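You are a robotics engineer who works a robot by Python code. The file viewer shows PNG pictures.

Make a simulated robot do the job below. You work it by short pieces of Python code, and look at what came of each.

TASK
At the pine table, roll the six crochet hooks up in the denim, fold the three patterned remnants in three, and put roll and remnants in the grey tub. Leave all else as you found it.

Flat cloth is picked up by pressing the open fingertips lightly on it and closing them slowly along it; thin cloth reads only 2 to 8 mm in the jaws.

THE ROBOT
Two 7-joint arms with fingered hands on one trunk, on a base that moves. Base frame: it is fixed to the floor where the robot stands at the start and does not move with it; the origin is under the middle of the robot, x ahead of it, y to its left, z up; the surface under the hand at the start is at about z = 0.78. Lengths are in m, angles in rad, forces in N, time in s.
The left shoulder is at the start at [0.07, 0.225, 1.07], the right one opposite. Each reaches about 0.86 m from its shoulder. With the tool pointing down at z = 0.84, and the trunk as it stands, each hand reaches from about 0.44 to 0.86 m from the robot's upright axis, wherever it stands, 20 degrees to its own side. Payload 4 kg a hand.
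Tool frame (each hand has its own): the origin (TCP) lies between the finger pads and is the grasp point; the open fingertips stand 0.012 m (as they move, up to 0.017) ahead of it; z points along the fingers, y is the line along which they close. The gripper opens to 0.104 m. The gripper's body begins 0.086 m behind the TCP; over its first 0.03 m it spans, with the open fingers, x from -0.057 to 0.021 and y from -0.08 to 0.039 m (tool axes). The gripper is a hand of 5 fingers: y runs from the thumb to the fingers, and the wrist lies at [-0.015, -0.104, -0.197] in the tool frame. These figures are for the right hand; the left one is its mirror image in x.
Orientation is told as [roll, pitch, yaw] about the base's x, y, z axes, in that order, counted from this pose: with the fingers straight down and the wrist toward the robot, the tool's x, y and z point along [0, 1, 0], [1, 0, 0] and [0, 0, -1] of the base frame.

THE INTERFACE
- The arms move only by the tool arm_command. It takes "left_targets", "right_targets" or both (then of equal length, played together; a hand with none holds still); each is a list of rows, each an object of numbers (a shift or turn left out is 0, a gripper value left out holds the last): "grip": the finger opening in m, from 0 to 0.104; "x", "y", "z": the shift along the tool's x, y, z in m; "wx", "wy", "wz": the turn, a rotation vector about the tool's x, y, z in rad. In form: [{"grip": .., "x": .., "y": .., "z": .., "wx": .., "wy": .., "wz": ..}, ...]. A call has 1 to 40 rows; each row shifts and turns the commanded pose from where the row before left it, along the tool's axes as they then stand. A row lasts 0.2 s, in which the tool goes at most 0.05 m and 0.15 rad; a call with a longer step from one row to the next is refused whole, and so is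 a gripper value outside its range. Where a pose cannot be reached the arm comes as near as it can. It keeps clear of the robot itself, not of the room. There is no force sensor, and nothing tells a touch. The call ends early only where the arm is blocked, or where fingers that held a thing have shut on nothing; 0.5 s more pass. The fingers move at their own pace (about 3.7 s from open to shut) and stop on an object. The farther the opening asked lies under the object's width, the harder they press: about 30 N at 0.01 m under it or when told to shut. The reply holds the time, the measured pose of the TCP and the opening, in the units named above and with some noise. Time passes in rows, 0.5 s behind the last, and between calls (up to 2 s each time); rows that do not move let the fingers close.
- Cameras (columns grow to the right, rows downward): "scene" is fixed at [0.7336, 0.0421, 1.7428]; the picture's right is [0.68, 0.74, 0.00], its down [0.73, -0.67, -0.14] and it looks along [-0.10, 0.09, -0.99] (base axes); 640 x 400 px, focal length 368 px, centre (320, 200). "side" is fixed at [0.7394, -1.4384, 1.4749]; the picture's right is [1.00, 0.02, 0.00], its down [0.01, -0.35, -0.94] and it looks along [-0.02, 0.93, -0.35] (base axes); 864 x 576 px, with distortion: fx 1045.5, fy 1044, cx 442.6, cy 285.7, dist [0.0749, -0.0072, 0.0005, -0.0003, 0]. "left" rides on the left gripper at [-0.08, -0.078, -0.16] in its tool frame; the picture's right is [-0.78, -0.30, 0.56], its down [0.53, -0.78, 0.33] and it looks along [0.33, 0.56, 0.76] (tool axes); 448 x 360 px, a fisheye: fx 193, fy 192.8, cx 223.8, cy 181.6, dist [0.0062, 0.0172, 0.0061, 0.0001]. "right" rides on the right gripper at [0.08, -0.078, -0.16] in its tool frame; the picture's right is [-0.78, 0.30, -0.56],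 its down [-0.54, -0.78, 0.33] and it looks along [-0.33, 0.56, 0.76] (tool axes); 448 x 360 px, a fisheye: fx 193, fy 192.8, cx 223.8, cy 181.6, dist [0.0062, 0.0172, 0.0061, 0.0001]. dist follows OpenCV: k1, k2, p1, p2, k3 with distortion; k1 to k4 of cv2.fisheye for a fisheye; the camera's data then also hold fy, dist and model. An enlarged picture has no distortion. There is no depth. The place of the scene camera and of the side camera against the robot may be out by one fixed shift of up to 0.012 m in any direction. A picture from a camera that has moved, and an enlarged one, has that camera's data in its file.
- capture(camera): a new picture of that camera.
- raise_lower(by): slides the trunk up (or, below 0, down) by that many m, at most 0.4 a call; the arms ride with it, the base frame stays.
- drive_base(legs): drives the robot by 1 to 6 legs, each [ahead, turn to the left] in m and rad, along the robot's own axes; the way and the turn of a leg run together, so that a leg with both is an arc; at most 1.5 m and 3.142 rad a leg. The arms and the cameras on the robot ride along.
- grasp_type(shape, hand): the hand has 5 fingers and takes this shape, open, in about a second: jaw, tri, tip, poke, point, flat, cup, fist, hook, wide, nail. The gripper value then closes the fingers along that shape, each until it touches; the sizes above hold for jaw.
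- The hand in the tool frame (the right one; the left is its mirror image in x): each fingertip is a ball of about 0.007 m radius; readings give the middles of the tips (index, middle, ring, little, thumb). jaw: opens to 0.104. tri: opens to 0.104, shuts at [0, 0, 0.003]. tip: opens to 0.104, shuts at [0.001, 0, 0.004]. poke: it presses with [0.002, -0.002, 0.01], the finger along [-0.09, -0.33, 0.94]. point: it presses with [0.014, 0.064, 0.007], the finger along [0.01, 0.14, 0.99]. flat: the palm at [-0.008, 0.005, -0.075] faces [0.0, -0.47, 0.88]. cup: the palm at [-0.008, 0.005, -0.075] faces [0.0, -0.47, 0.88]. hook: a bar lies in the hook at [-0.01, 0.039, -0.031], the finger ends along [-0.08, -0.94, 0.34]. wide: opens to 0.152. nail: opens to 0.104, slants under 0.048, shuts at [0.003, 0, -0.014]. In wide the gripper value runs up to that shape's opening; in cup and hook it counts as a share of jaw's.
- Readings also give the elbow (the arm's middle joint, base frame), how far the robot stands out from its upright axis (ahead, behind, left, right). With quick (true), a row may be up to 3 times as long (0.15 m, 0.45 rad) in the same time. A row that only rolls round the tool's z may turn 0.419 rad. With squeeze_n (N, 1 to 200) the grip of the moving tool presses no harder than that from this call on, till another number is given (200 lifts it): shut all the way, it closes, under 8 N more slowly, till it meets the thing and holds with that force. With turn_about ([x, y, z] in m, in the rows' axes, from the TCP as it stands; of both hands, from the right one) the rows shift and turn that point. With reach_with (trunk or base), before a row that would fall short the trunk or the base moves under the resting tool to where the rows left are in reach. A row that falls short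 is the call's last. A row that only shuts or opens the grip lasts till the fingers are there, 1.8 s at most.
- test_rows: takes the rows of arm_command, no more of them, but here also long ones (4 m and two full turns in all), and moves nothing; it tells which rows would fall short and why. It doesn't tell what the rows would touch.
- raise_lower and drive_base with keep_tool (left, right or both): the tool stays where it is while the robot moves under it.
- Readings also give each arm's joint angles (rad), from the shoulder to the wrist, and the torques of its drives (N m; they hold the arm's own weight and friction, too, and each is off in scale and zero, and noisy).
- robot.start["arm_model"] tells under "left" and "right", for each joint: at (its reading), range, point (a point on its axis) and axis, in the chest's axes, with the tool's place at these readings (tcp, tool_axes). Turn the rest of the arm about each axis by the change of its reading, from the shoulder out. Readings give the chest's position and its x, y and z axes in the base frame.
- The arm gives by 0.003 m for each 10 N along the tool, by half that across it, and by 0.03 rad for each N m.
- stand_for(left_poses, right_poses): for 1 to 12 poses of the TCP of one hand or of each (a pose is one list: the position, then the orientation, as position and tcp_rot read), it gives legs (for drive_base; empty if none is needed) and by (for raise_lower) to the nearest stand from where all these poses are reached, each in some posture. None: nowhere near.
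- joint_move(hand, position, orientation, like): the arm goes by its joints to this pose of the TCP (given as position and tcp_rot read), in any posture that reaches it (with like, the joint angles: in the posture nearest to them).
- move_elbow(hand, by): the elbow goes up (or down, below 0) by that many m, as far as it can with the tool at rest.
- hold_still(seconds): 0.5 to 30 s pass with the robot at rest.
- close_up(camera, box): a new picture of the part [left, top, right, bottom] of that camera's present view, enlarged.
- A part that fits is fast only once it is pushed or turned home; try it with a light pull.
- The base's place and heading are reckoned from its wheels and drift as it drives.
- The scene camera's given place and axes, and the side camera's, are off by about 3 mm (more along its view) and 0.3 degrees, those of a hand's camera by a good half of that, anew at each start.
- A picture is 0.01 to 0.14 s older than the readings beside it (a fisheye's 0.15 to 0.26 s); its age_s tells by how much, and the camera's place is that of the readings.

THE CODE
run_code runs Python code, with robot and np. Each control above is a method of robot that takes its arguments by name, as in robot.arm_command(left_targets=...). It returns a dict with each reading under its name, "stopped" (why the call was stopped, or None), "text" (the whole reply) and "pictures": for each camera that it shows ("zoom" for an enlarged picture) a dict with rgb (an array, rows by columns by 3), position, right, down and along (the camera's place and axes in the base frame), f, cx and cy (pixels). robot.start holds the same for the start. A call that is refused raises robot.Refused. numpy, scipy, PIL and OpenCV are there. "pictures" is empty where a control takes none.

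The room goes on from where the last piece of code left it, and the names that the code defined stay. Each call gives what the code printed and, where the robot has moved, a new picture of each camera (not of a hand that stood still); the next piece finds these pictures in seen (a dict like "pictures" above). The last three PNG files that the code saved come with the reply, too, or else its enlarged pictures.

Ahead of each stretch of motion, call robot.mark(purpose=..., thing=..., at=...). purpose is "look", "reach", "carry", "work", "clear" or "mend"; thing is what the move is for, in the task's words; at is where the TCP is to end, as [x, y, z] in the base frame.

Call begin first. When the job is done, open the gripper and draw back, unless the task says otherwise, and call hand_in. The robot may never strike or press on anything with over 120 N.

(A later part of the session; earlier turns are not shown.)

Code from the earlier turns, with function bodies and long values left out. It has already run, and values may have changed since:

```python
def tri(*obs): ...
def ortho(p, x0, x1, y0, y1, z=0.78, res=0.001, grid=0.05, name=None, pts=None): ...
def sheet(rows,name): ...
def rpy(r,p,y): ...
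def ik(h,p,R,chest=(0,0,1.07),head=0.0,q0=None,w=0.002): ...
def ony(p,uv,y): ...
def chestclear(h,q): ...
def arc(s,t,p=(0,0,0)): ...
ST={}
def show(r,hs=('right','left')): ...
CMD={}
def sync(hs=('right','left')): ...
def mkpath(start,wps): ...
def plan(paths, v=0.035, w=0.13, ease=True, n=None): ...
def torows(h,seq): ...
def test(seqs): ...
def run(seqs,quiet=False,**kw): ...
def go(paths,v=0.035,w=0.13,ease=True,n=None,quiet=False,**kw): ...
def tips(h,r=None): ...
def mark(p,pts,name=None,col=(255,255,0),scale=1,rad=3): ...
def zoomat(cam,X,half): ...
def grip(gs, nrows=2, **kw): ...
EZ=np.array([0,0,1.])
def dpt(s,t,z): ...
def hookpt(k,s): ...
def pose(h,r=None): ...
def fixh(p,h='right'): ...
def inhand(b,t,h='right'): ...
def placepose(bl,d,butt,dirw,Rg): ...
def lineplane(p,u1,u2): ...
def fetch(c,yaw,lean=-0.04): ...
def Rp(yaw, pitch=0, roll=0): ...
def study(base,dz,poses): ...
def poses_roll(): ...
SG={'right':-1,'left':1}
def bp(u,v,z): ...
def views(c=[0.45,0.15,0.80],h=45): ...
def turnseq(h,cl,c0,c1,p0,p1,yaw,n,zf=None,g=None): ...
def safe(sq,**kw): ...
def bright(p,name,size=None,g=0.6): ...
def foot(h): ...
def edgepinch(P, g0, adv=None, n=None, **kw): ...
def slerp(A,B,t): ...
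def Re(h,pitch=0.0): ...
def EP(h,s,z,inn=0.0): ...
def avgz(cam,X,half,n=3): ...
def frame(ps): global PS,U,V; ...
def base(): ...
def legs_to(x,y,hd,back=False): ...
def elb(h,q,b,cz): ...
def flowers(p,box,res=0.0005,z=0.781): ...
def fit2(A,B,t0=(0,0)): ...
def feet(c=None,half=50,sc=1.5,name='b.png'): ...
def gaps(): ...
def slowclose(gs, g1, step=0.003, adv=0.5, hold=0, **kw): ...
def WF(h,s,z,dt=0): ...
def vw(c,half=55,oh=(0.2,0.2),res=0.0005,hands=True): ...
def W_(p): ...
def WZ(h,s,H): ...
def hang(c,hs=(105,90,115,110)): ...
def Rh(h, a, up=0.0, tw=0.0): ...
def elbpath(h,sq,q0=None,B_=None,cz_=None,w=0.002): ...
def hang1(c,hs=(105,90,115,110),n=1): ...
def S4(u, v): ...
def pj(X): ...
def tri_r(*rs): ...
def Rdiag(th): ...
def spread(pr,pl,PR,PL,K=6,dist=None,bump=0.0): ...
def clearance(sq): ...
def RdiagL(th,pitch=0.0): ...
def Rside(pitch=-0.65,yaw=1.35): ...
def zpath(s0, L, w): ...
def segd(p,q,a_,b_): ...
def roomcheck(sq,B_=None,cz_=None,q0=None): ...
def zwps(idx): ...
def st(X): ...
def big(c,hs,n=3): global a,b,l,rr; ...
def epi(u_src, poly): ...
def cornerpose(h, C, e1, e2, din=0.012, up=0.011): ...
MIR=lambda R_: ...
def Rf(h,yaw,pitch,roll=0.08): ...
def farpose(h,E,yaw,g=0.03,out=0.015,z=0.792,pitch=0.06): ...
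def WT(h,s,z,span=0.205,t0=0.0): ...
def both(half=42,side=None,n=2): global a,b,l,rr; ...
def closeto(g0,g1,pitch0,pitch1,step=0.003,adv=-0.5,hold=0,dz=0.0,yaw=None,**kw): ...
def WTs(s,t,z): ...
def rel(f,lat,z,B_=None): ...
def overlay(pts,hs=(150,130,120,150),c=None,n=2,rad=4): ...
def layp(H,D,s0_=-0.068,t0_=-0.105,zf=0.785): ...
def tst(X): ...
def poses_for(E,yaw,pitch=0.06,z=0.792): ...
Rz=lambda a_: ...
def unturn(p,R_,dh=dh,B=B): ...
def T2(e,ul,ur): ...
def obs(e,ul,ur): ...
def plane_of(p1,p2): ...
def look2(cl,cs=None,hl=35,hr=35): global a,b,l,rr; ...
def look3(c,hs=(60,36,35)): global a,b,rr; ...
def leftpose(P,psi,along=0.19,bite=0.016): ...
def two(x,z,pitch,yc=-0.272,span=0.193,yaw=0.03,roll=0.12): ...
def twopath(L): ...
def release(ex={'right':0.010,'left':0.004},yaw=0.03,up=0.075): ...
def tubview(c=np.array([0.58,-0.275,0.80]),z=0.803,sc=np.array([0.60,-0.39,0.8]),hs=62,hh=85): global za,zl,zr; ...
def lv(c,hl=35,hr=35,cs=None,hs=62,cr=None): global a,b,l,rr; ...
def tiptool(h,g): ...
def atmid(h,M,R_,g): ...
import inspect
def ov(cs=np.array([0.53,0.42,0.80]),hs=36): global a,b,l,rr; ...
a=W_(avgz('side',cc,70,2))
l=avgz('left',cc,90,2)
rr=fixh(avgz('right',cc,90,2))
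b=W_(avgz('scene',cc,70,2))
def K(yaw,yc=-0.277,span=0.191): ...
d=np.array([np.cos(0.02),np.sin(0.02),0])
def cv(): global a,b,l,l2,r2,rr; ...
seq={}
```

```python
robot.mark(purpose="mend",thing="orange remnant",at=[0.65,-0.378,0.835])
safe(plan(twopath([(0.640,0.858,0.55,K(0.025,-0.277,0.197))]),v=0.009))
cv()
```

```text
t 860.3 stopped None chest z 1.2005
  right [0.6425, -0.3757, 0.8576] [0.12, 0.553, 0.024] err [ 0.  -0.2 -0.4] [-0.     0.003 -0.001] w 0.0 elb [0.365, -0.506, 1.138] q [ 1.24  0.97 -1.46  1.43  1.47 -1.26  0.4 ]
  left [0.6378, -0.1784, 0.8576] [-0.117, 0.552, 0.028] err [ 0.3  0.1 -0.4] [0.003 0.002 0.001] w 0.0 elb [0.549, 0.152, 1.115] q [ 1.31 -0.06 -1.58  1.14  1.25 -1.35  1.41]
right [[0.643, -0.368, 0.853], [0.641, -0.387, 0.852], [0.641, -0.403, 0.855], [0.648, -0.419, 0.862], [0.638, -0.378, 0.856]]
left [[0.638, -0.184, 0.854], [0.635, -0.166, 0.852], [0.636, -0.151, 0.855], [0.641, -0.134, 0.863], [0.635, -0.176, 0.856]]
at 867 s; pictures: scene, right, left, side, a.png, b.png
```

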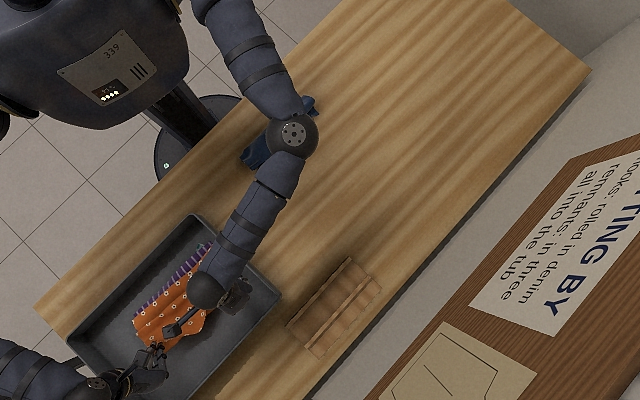

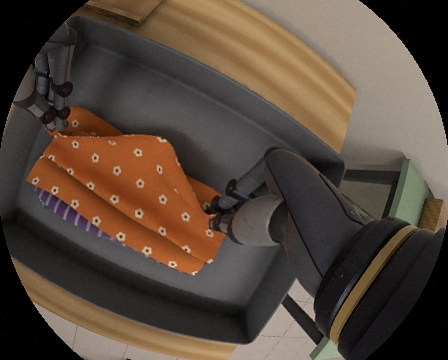

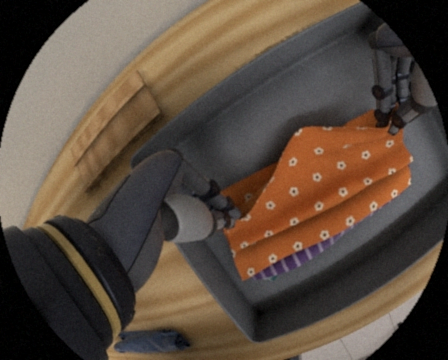

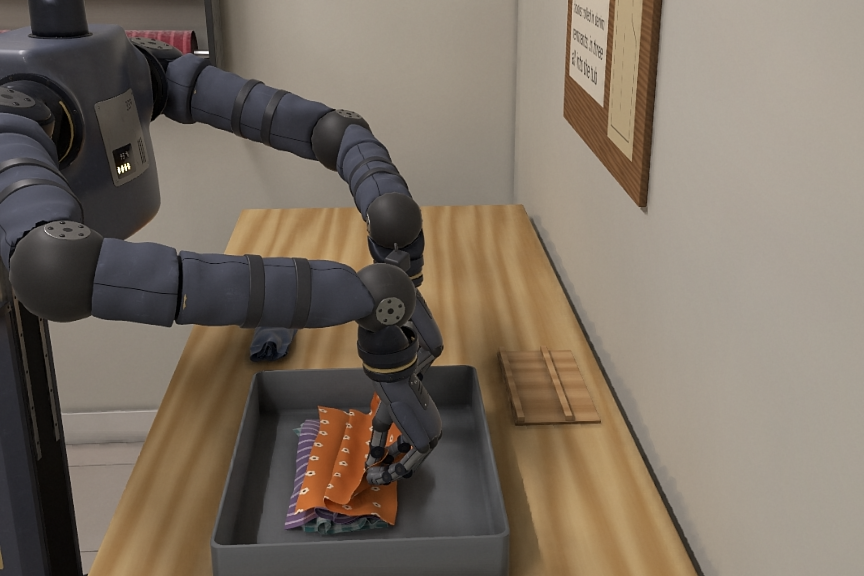

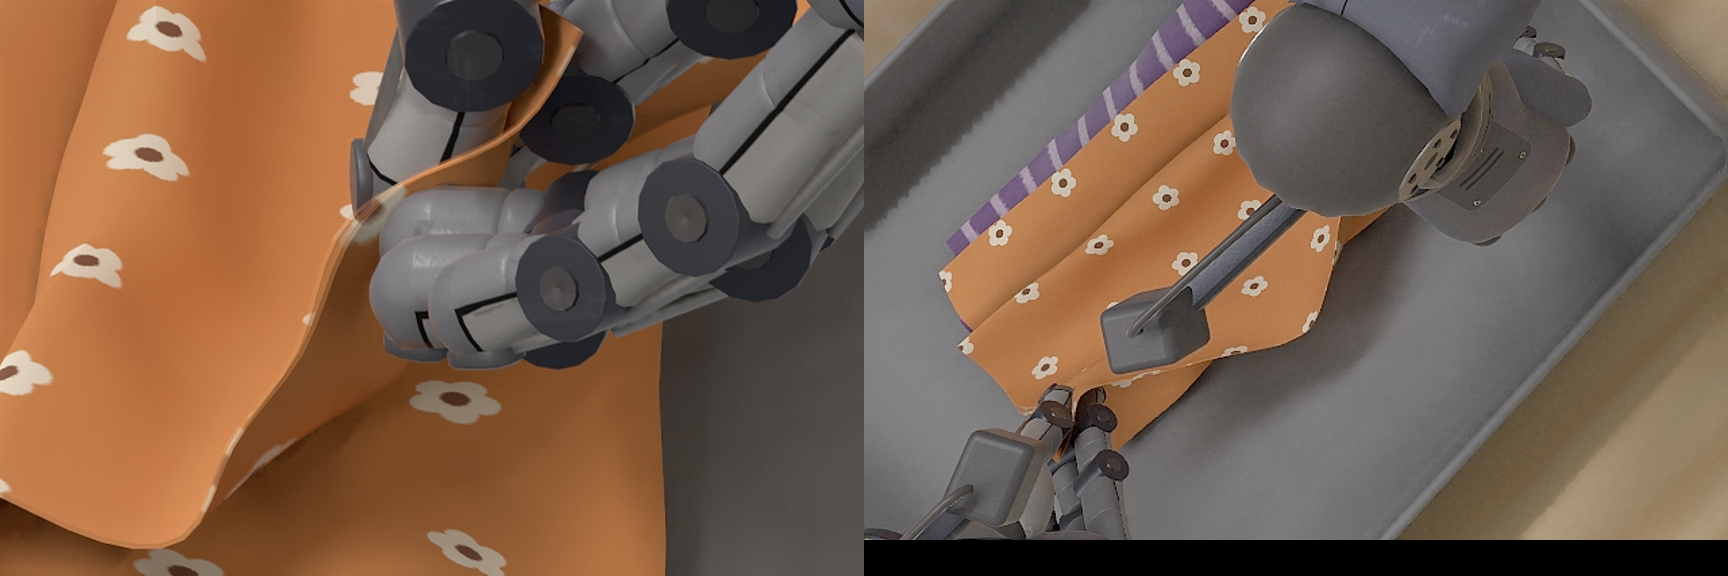

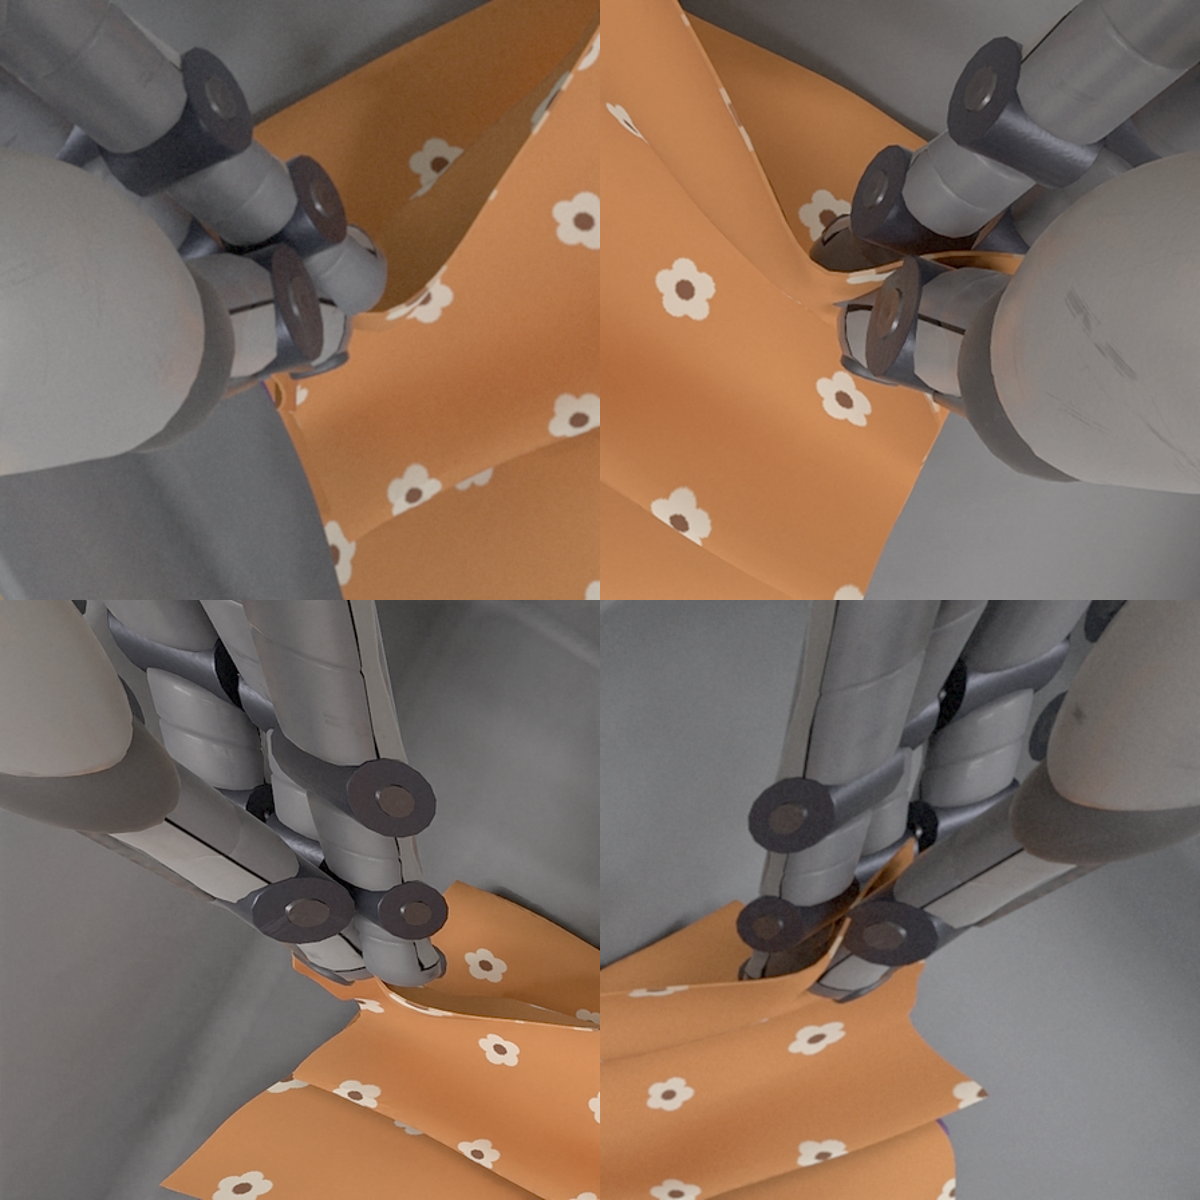

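```python
def tp(L):
    W=[]
    for x,z,pitch,yc,span,yaw,dzl in L:
        w=two(x,z,pitch,yc=yc,span=span,yaw=yaw,roll=0.10);p,R_,g=w['left'];w['left']=(p+EZ*dzl,R_,g);W.append(w)
    return {h:[w[h] for w in W] for h in SG}
sq=plan(tp([(0.622,0.895,0.42,-0.274,0.212,0.03,0.006),(0.620,0.95,0.27,-0.273,0.22,0.035,0.011),(0.622,0.998,0.15,-0.273,0.222,0.035,0.013)]),v=0.016)
robot.mark(purpose="mend",thing="orange remnant",at=[0.635,-0.384,0.835])
safe(sq)
def zv(sc=np.array([0.60,-0.40,0.875]),hs=130):
    global a,b,l,rr
    a=W_(avgz('side',sc,hs,3));c=np.array([0.60,-0.275,0.84]);b=W_(avgz('scene',c,55,3));l=avgz('left',c,80,3);rr=fixh(avgz('right',c,80,3))
    bright(a,None,(1296,864),0.65).save('b.png');sheet([[bright(b,None,(800,500),0.6),bright(l,None,(560,560),0.6),bright(rr,None,(560,560),0.6)]],'a.png')
zv()
```

```text
t 869.8 stopped None chest z 1.1989
  right [0.6253, -0.3846, 0.9982] [0.101, 0.152, 0.033] err [-0.6 -0.7  0.2] [ 0.001  0.002 -0.002] w 0.0 elb [0.271, -0.55, 1.184] q [ 1.38  1.31 -1.32  1.9   1.39 -1.17  0.52]
  left [0.6188, -0.1625, 1.0115] [-0.103, 0.154, 0.04] err [ 0.7 -0.4  0.5] [-0.003  0.004  0.005] w 0.0 elb [0.565, 0.18, 1.21] q [ 1.6   0.03 -1.54  1.64  1.1  -1.6   1.77]
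at 877 s; pictures: scene, right, left, side, b.png
```

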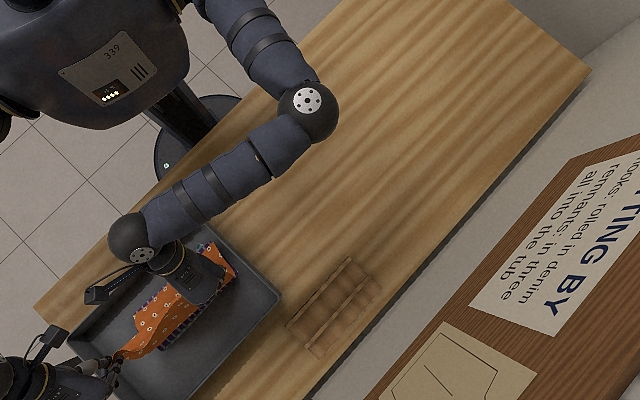

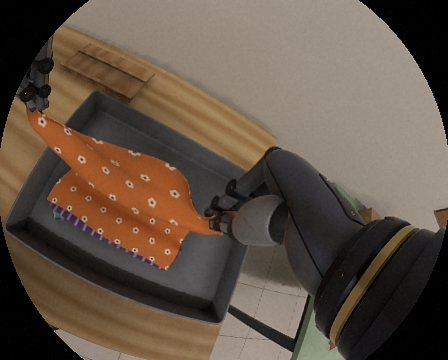

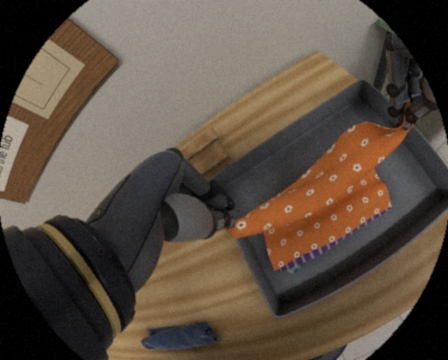

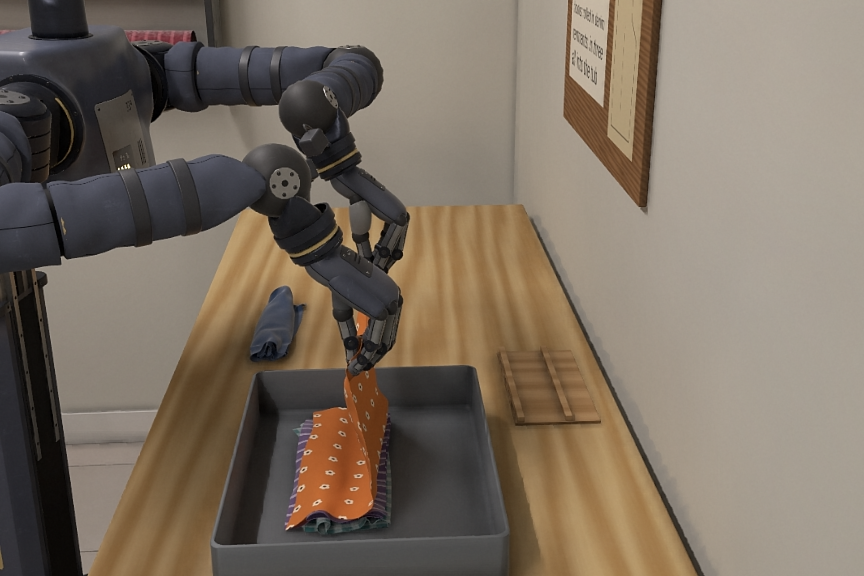

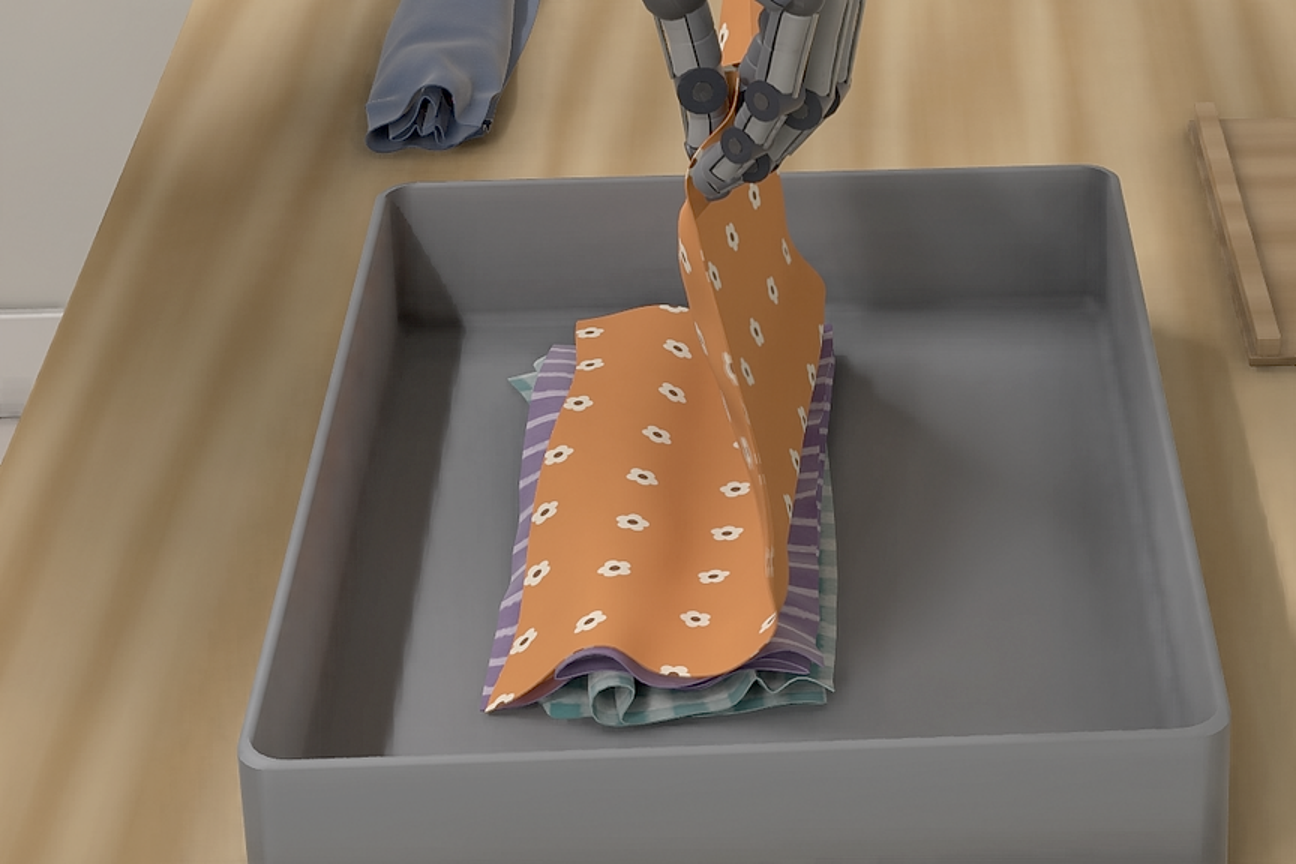

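```python
c=np.array([0.61,-0.275,0.90]);l=avgz('left',c,115,3);rr=fixh(avgz('right',c,115,3))
sheet([[bright(l,None,(900,900),0.7),bright(rr,None,(900,900),0.7)]],'a.png')
I1=ortho(l,0.47,0.71,-0.44,-0.11,z=0.812,res=0.0004,grid=0.02);I2=ortho(rr,0.47,0.71,-0.44,-0.11,z=0.812,res=0.0004,grid=0.02)
sheet([[bright(dict(rgb=np.array(I1)),None,I1.size,0.7),bright(dict(rgb=np.array(I2)),None,I2.size,0.7)]],'b.png')
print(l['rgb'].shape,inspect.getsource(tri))
```

```text
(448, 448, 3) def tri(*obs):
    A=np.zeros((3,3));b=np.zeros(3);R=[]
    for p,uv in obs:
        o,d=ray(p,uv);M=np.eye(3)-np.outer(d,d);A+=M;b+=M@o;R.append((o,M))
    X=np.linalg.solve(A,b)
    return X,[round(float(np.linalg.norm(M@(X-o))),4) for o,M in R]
at 884 s; pictures: a.png, b.png
```

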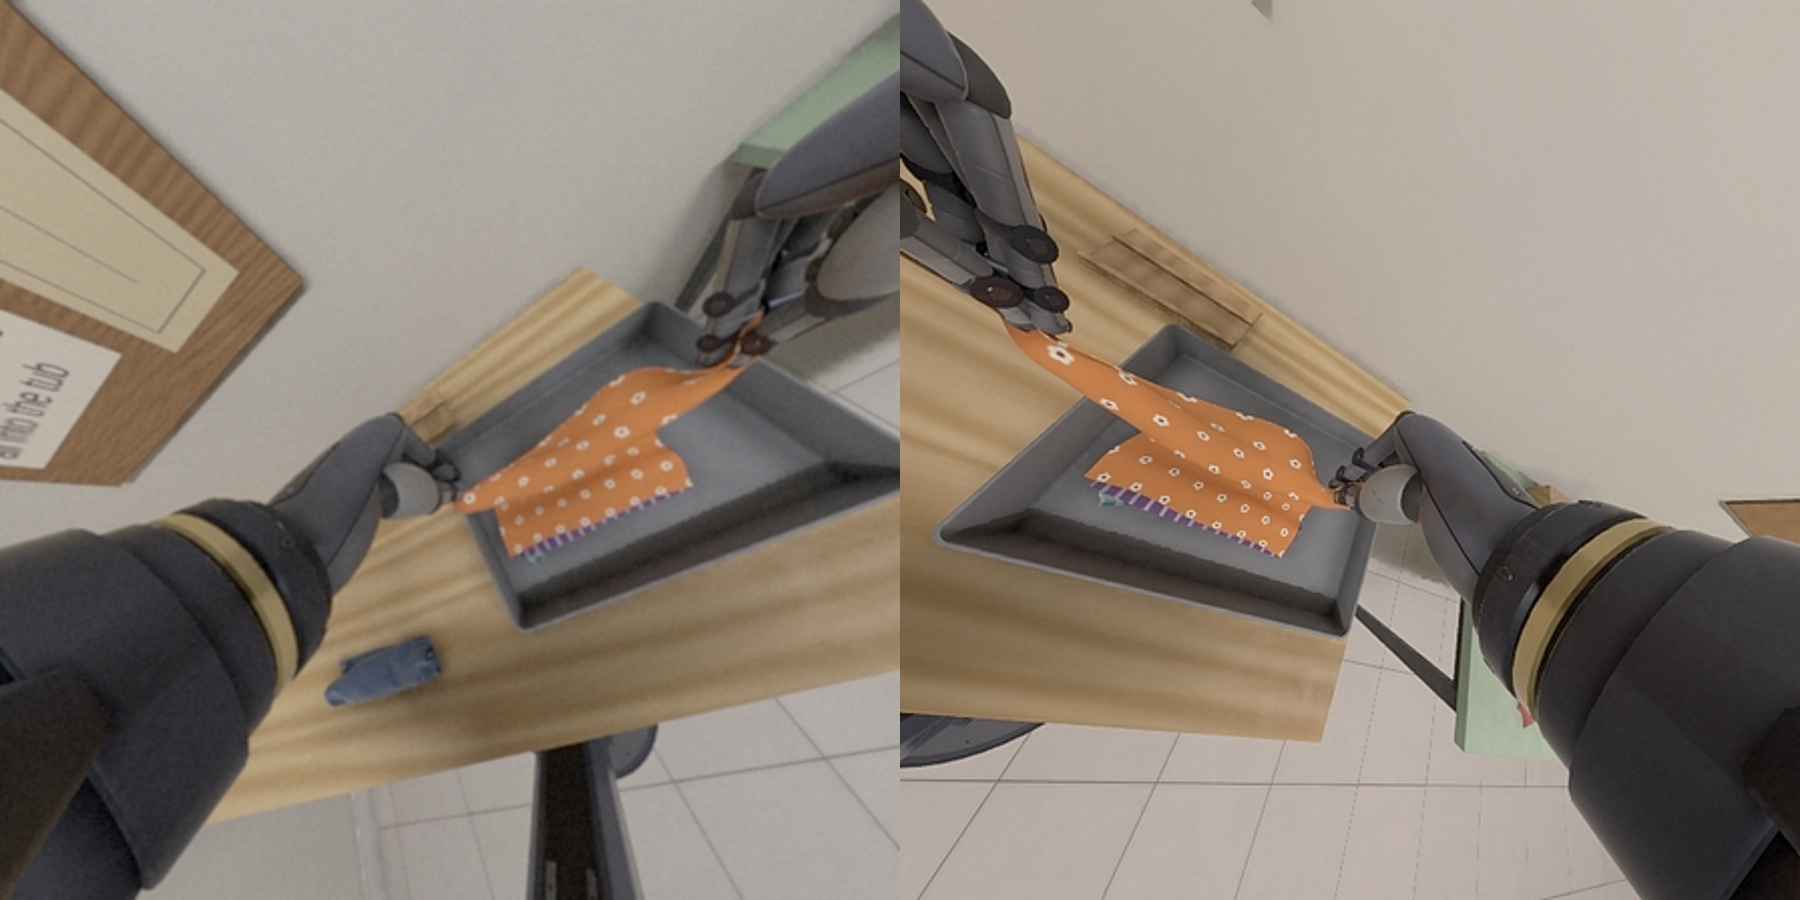

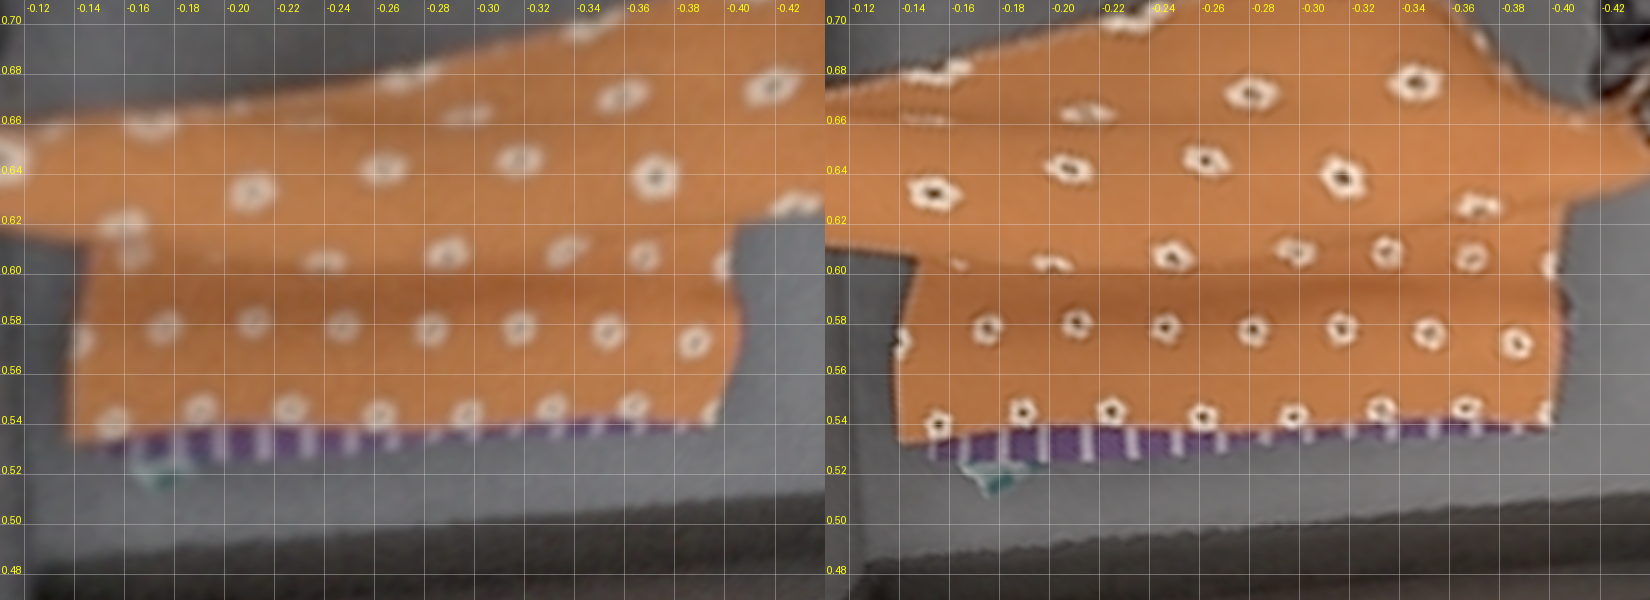

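```python
sq=plan(tp([(0.592,0.988,0.14,-0.273,0.224,0.035,0.013),(0.558,0.960,0.17,-0.273,0.224,0.035,0.013),(0.536,0.927,0.25,-0.273,0.224,0.035,0.013),(0.533,0.903,0.33,-0.273,0.224,0.035,0.013)]),v=0.014)
roomcheck(sq);safe(sq)
tubview(z=0.818,sc=np.array([0.585,-0.39,0.845]),hs=90,hh=90)
```

```text
right rim dist forearm/hand/cam [0.272 0.168 0.24 ] min z elbow/wrist/cam [1.179 1.121 1.086] ikerr 0.0 q end [ 1.22  1.44 -1.45  2.04  1.34 -1.07  0.57] elb [ 0.23 -0.56  1.18]
left rim dist forearm/hand/cam [0.284 0.168 0.254] min z elbow/wrist/cam [1.147 1.134 1.099] ikerr 0.0 q end [ 1.42  0.01 -1.63  1.78  1.08 -1.56  1.95] elb [0.56 0.17 1.15]
t 889.2 stopped None chest z 1.2002
  right [0.5368, -0.3853, 0.9022] [0.101, 0.333, 0.037] err [-0.1 -0.4 -0.8] [0.001 0.003 0.002] w 0.0 elb [0.23, -0.556, 1.1791] q [ 1.19  1.43 -1.42  2.04  1.34 -1.08  0.56]
  left [0.5296, -0.1624, 0.9166] [-0.099, 0.33, 0.042] err [ 0.5 -1.3  0.6] [0.001 0.    0.007] w 0.0 elb [0.561, 0.174, 1.149] q [ 1.42  0.01 -1.64  1.77  1.08 -1.56  1.95]
at 890 s; pictures: scene, right, left, side, a.png, b.png
```

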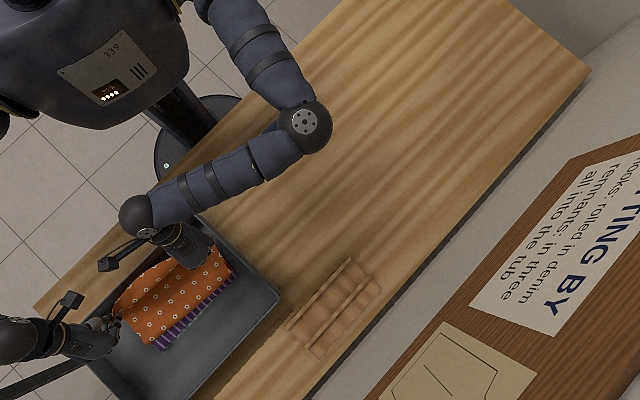

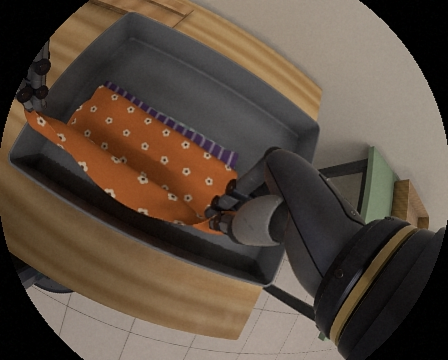

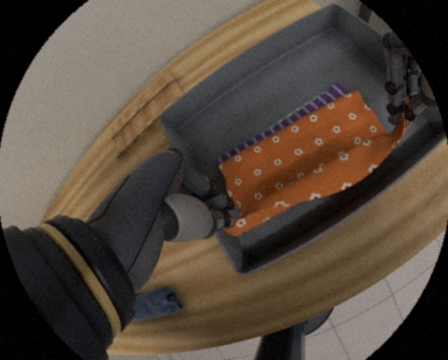

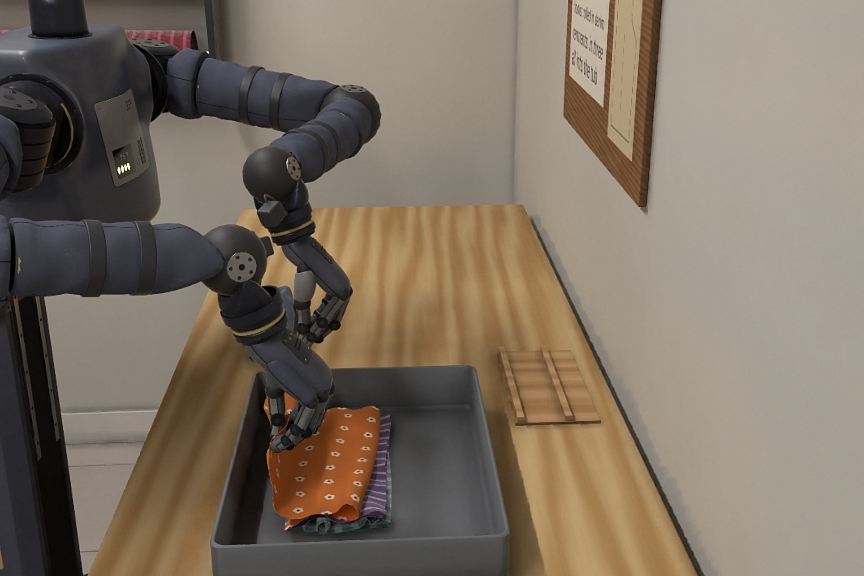

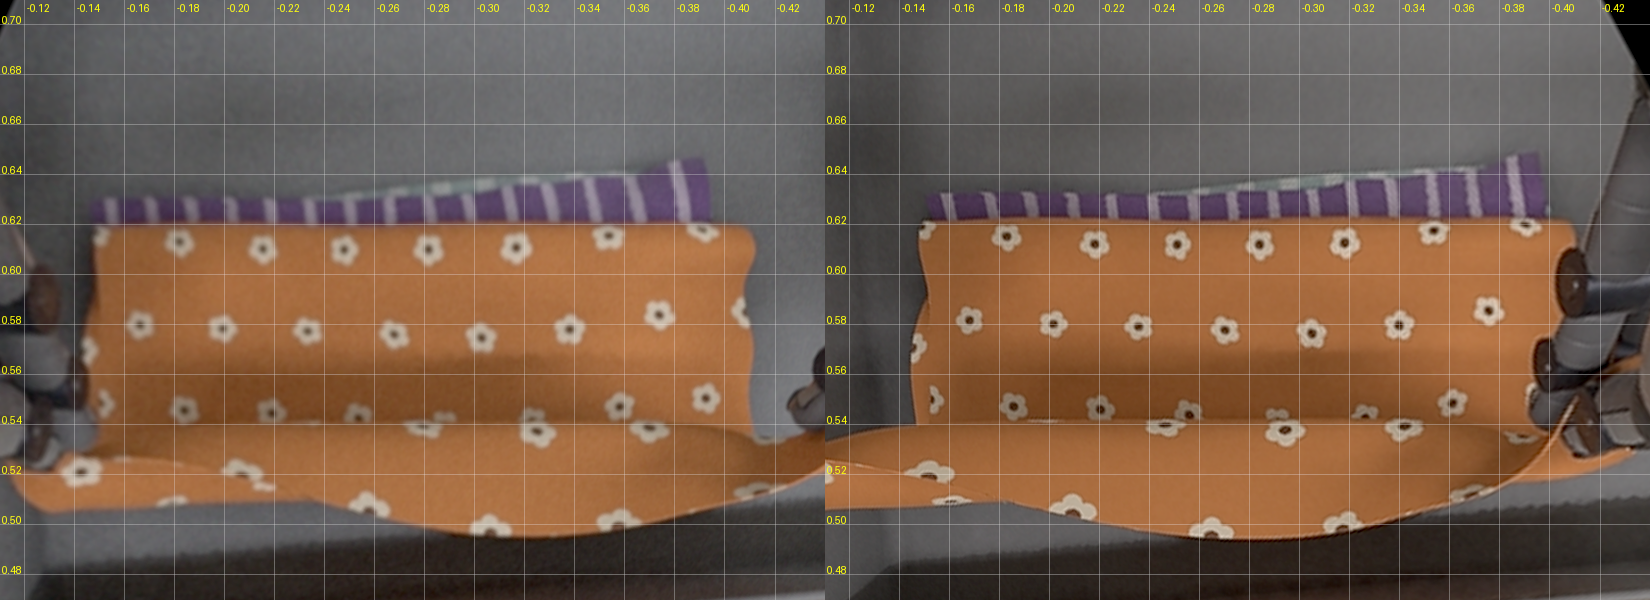

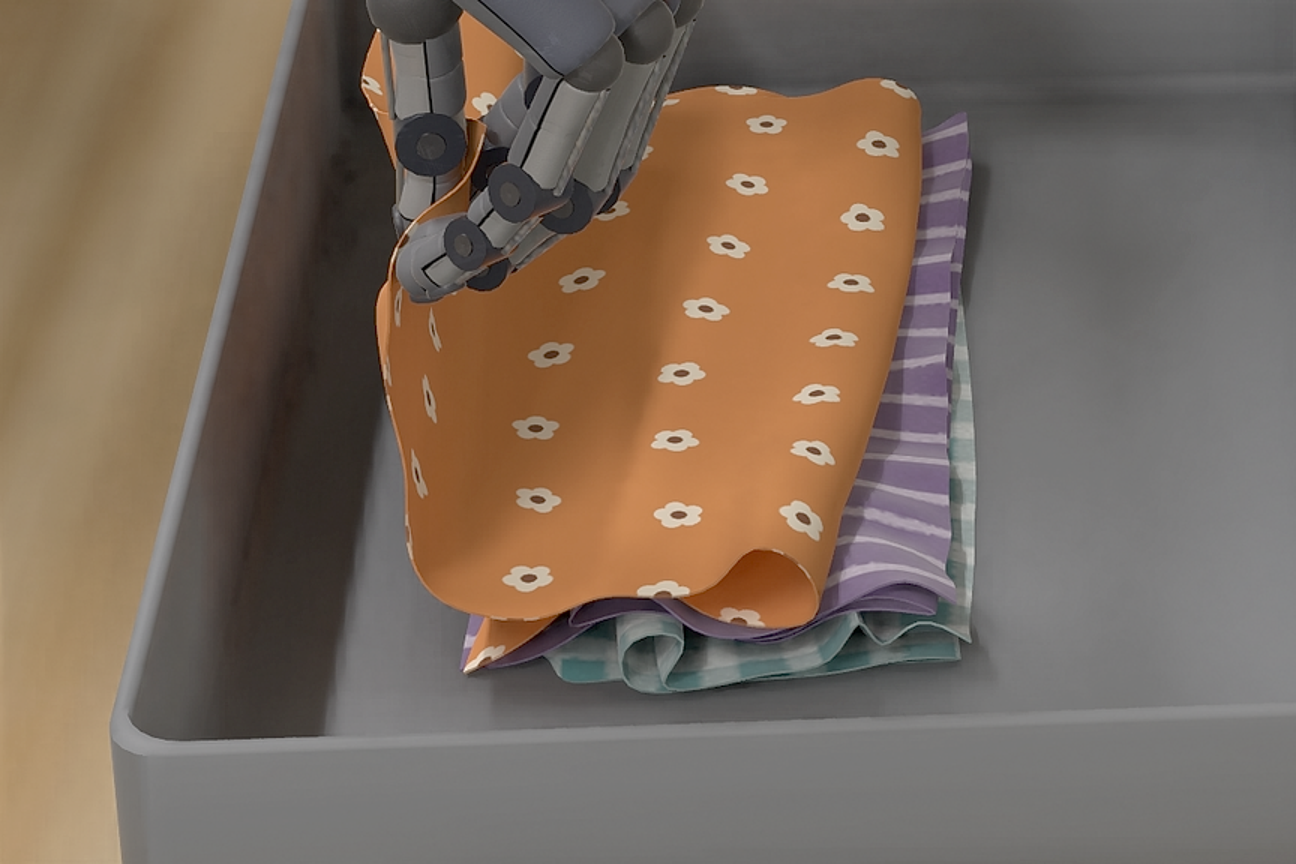

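```python
sq=plan(tp([(0.553,0.890,0.43,-0.274,0.222,0.02,0.011),(0.583,0.866,0.54,-0.275,0.220,-0.005,0.006),(0.607,0.848,0.6,-0.275,0.219,-0.03,0.002)]),v=0.012)
safe(sq)
tubview(z=0.82,sc=np.array([0.59,-0.39,0.825]),hs=70,hh=90)
```

```text
t 892.4 stopped None chest z 1.2004
  right [0.6033, -0.3847, 0.8471] [0.101, 0.597, -0.031] err [-0.4 -0.2 -0.9] [ 0.001 -0.003 -0.002] w 0.0 elb [0.341, -0.52, 1.141] q [ 1.23  1.06 -1.5   1.54  1.46 -1.26  0.48]
  left [0.6103, -0.1658, 0.8502] [-0.099, 0.6, -0.028] err [ 0.  -0.3  0.2] [ 0.001 -0.     0.001] w 0.0 elb [0.55, 0.165, 1.107] q [ 1.28 -0.02 -1.58  1.23  1.27 -1.38  1.39]
at 896 s; pictures: scene, right, left, side, a.png, b.png
```

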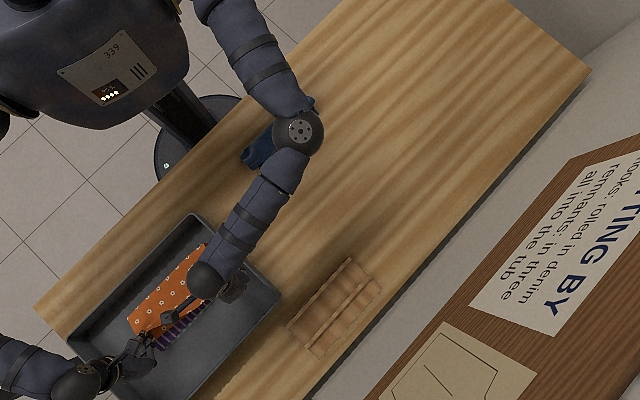

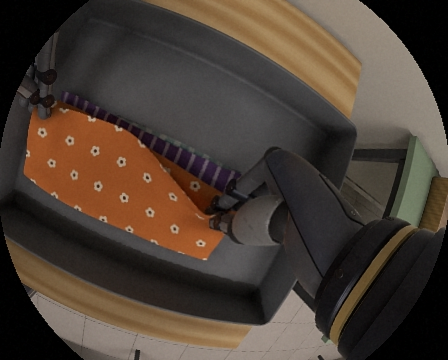

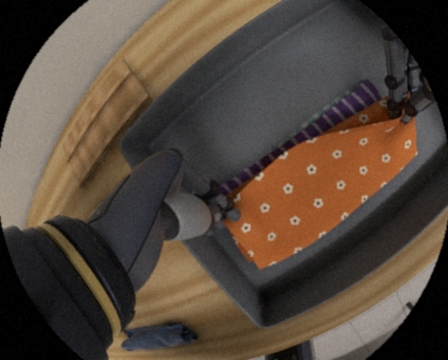

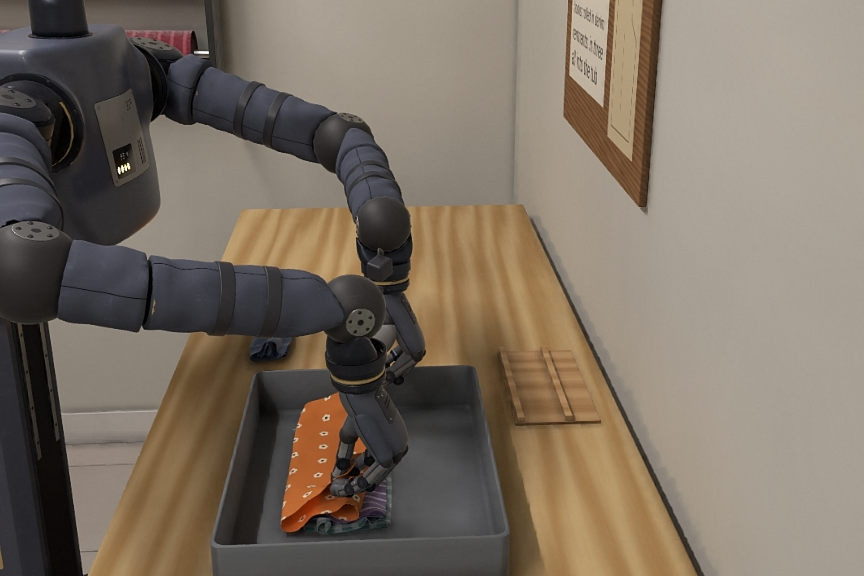

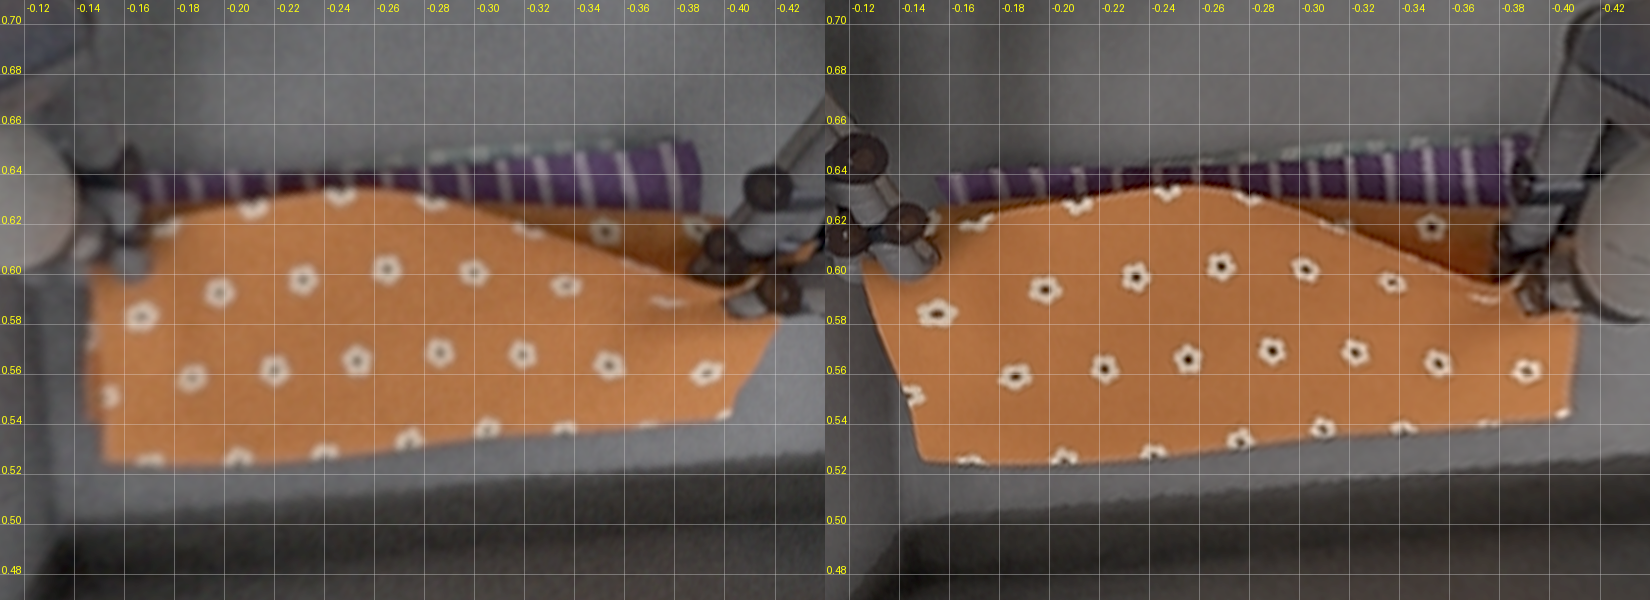

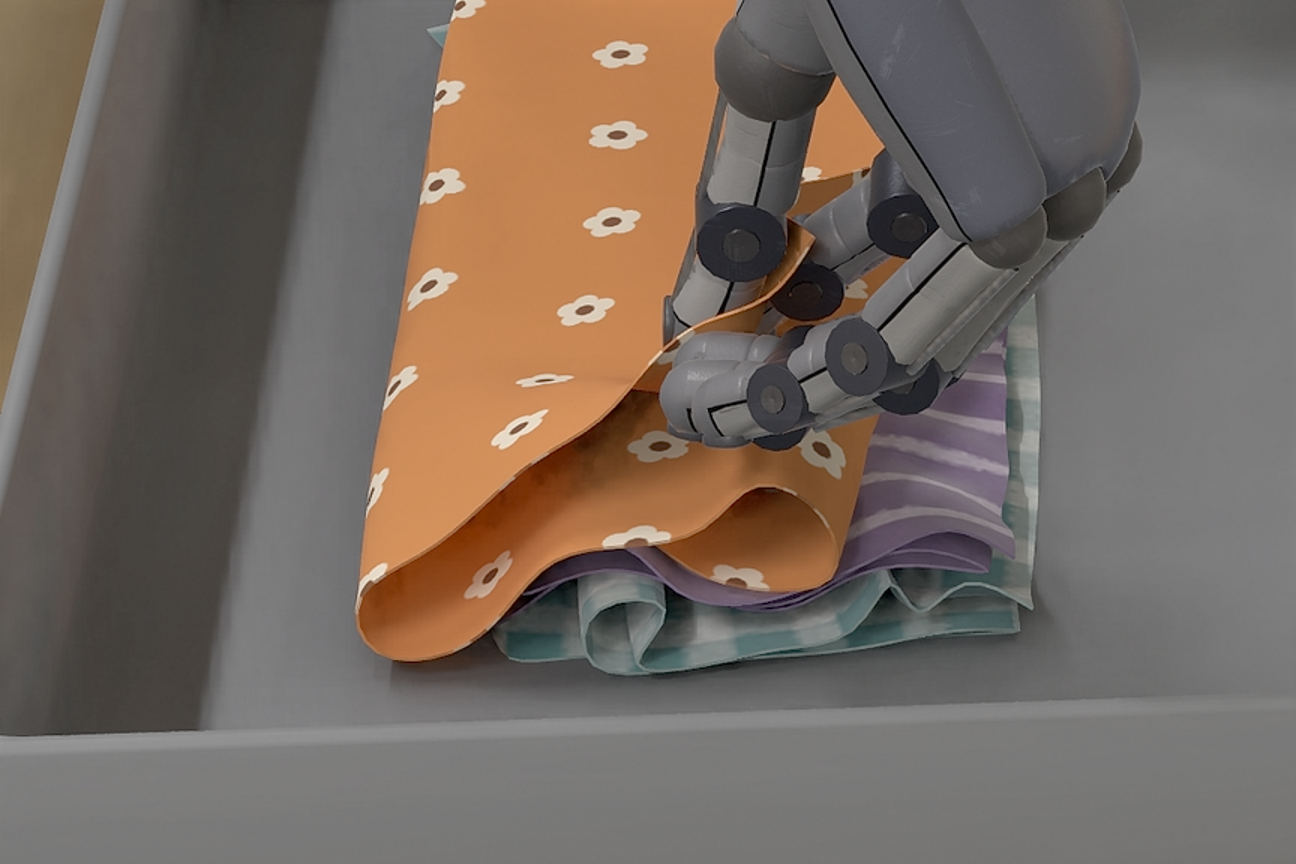

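```python
robot.mark(purpose="clear",thing="orange remnant",at=[0.655,-0.385,0.925])
sq=release(ex={'right':0.003,'left':0.002},yaw=0.0)
safe(sq)
tubview(z=0.818,sc=np.array([0.59,-0.39,0.815]),hs=62,hh=85)
```

```text
t 899.4 stopped None chest z 1.2011
  right [0.6545, -0.3849, 0.9224] [0.1, 0.595, -0.031] err [ 0.8 -0.4 -0.6] [-0.    -0.005 -0.001] w 0.0322 elb [0.377, -0.503, 1.164] q [ 1.38  0.95 -1.46  1.38  1.53 -1.43  0.42]
  left [0.6602, -0.1657, 0.9249] [-0.1, 0.599, -0.028] err [ 0.9 -0.2 -0.1] [-0.    -0.001  0.002] w 0.031 elb [0.557, 0.152, 1.15] q [ 1.41 -0.06 -1.5   1.07  1.37 -1.48  1.24]
at 899 s; pictures: scene, right, left, side, a.png, b.png
```

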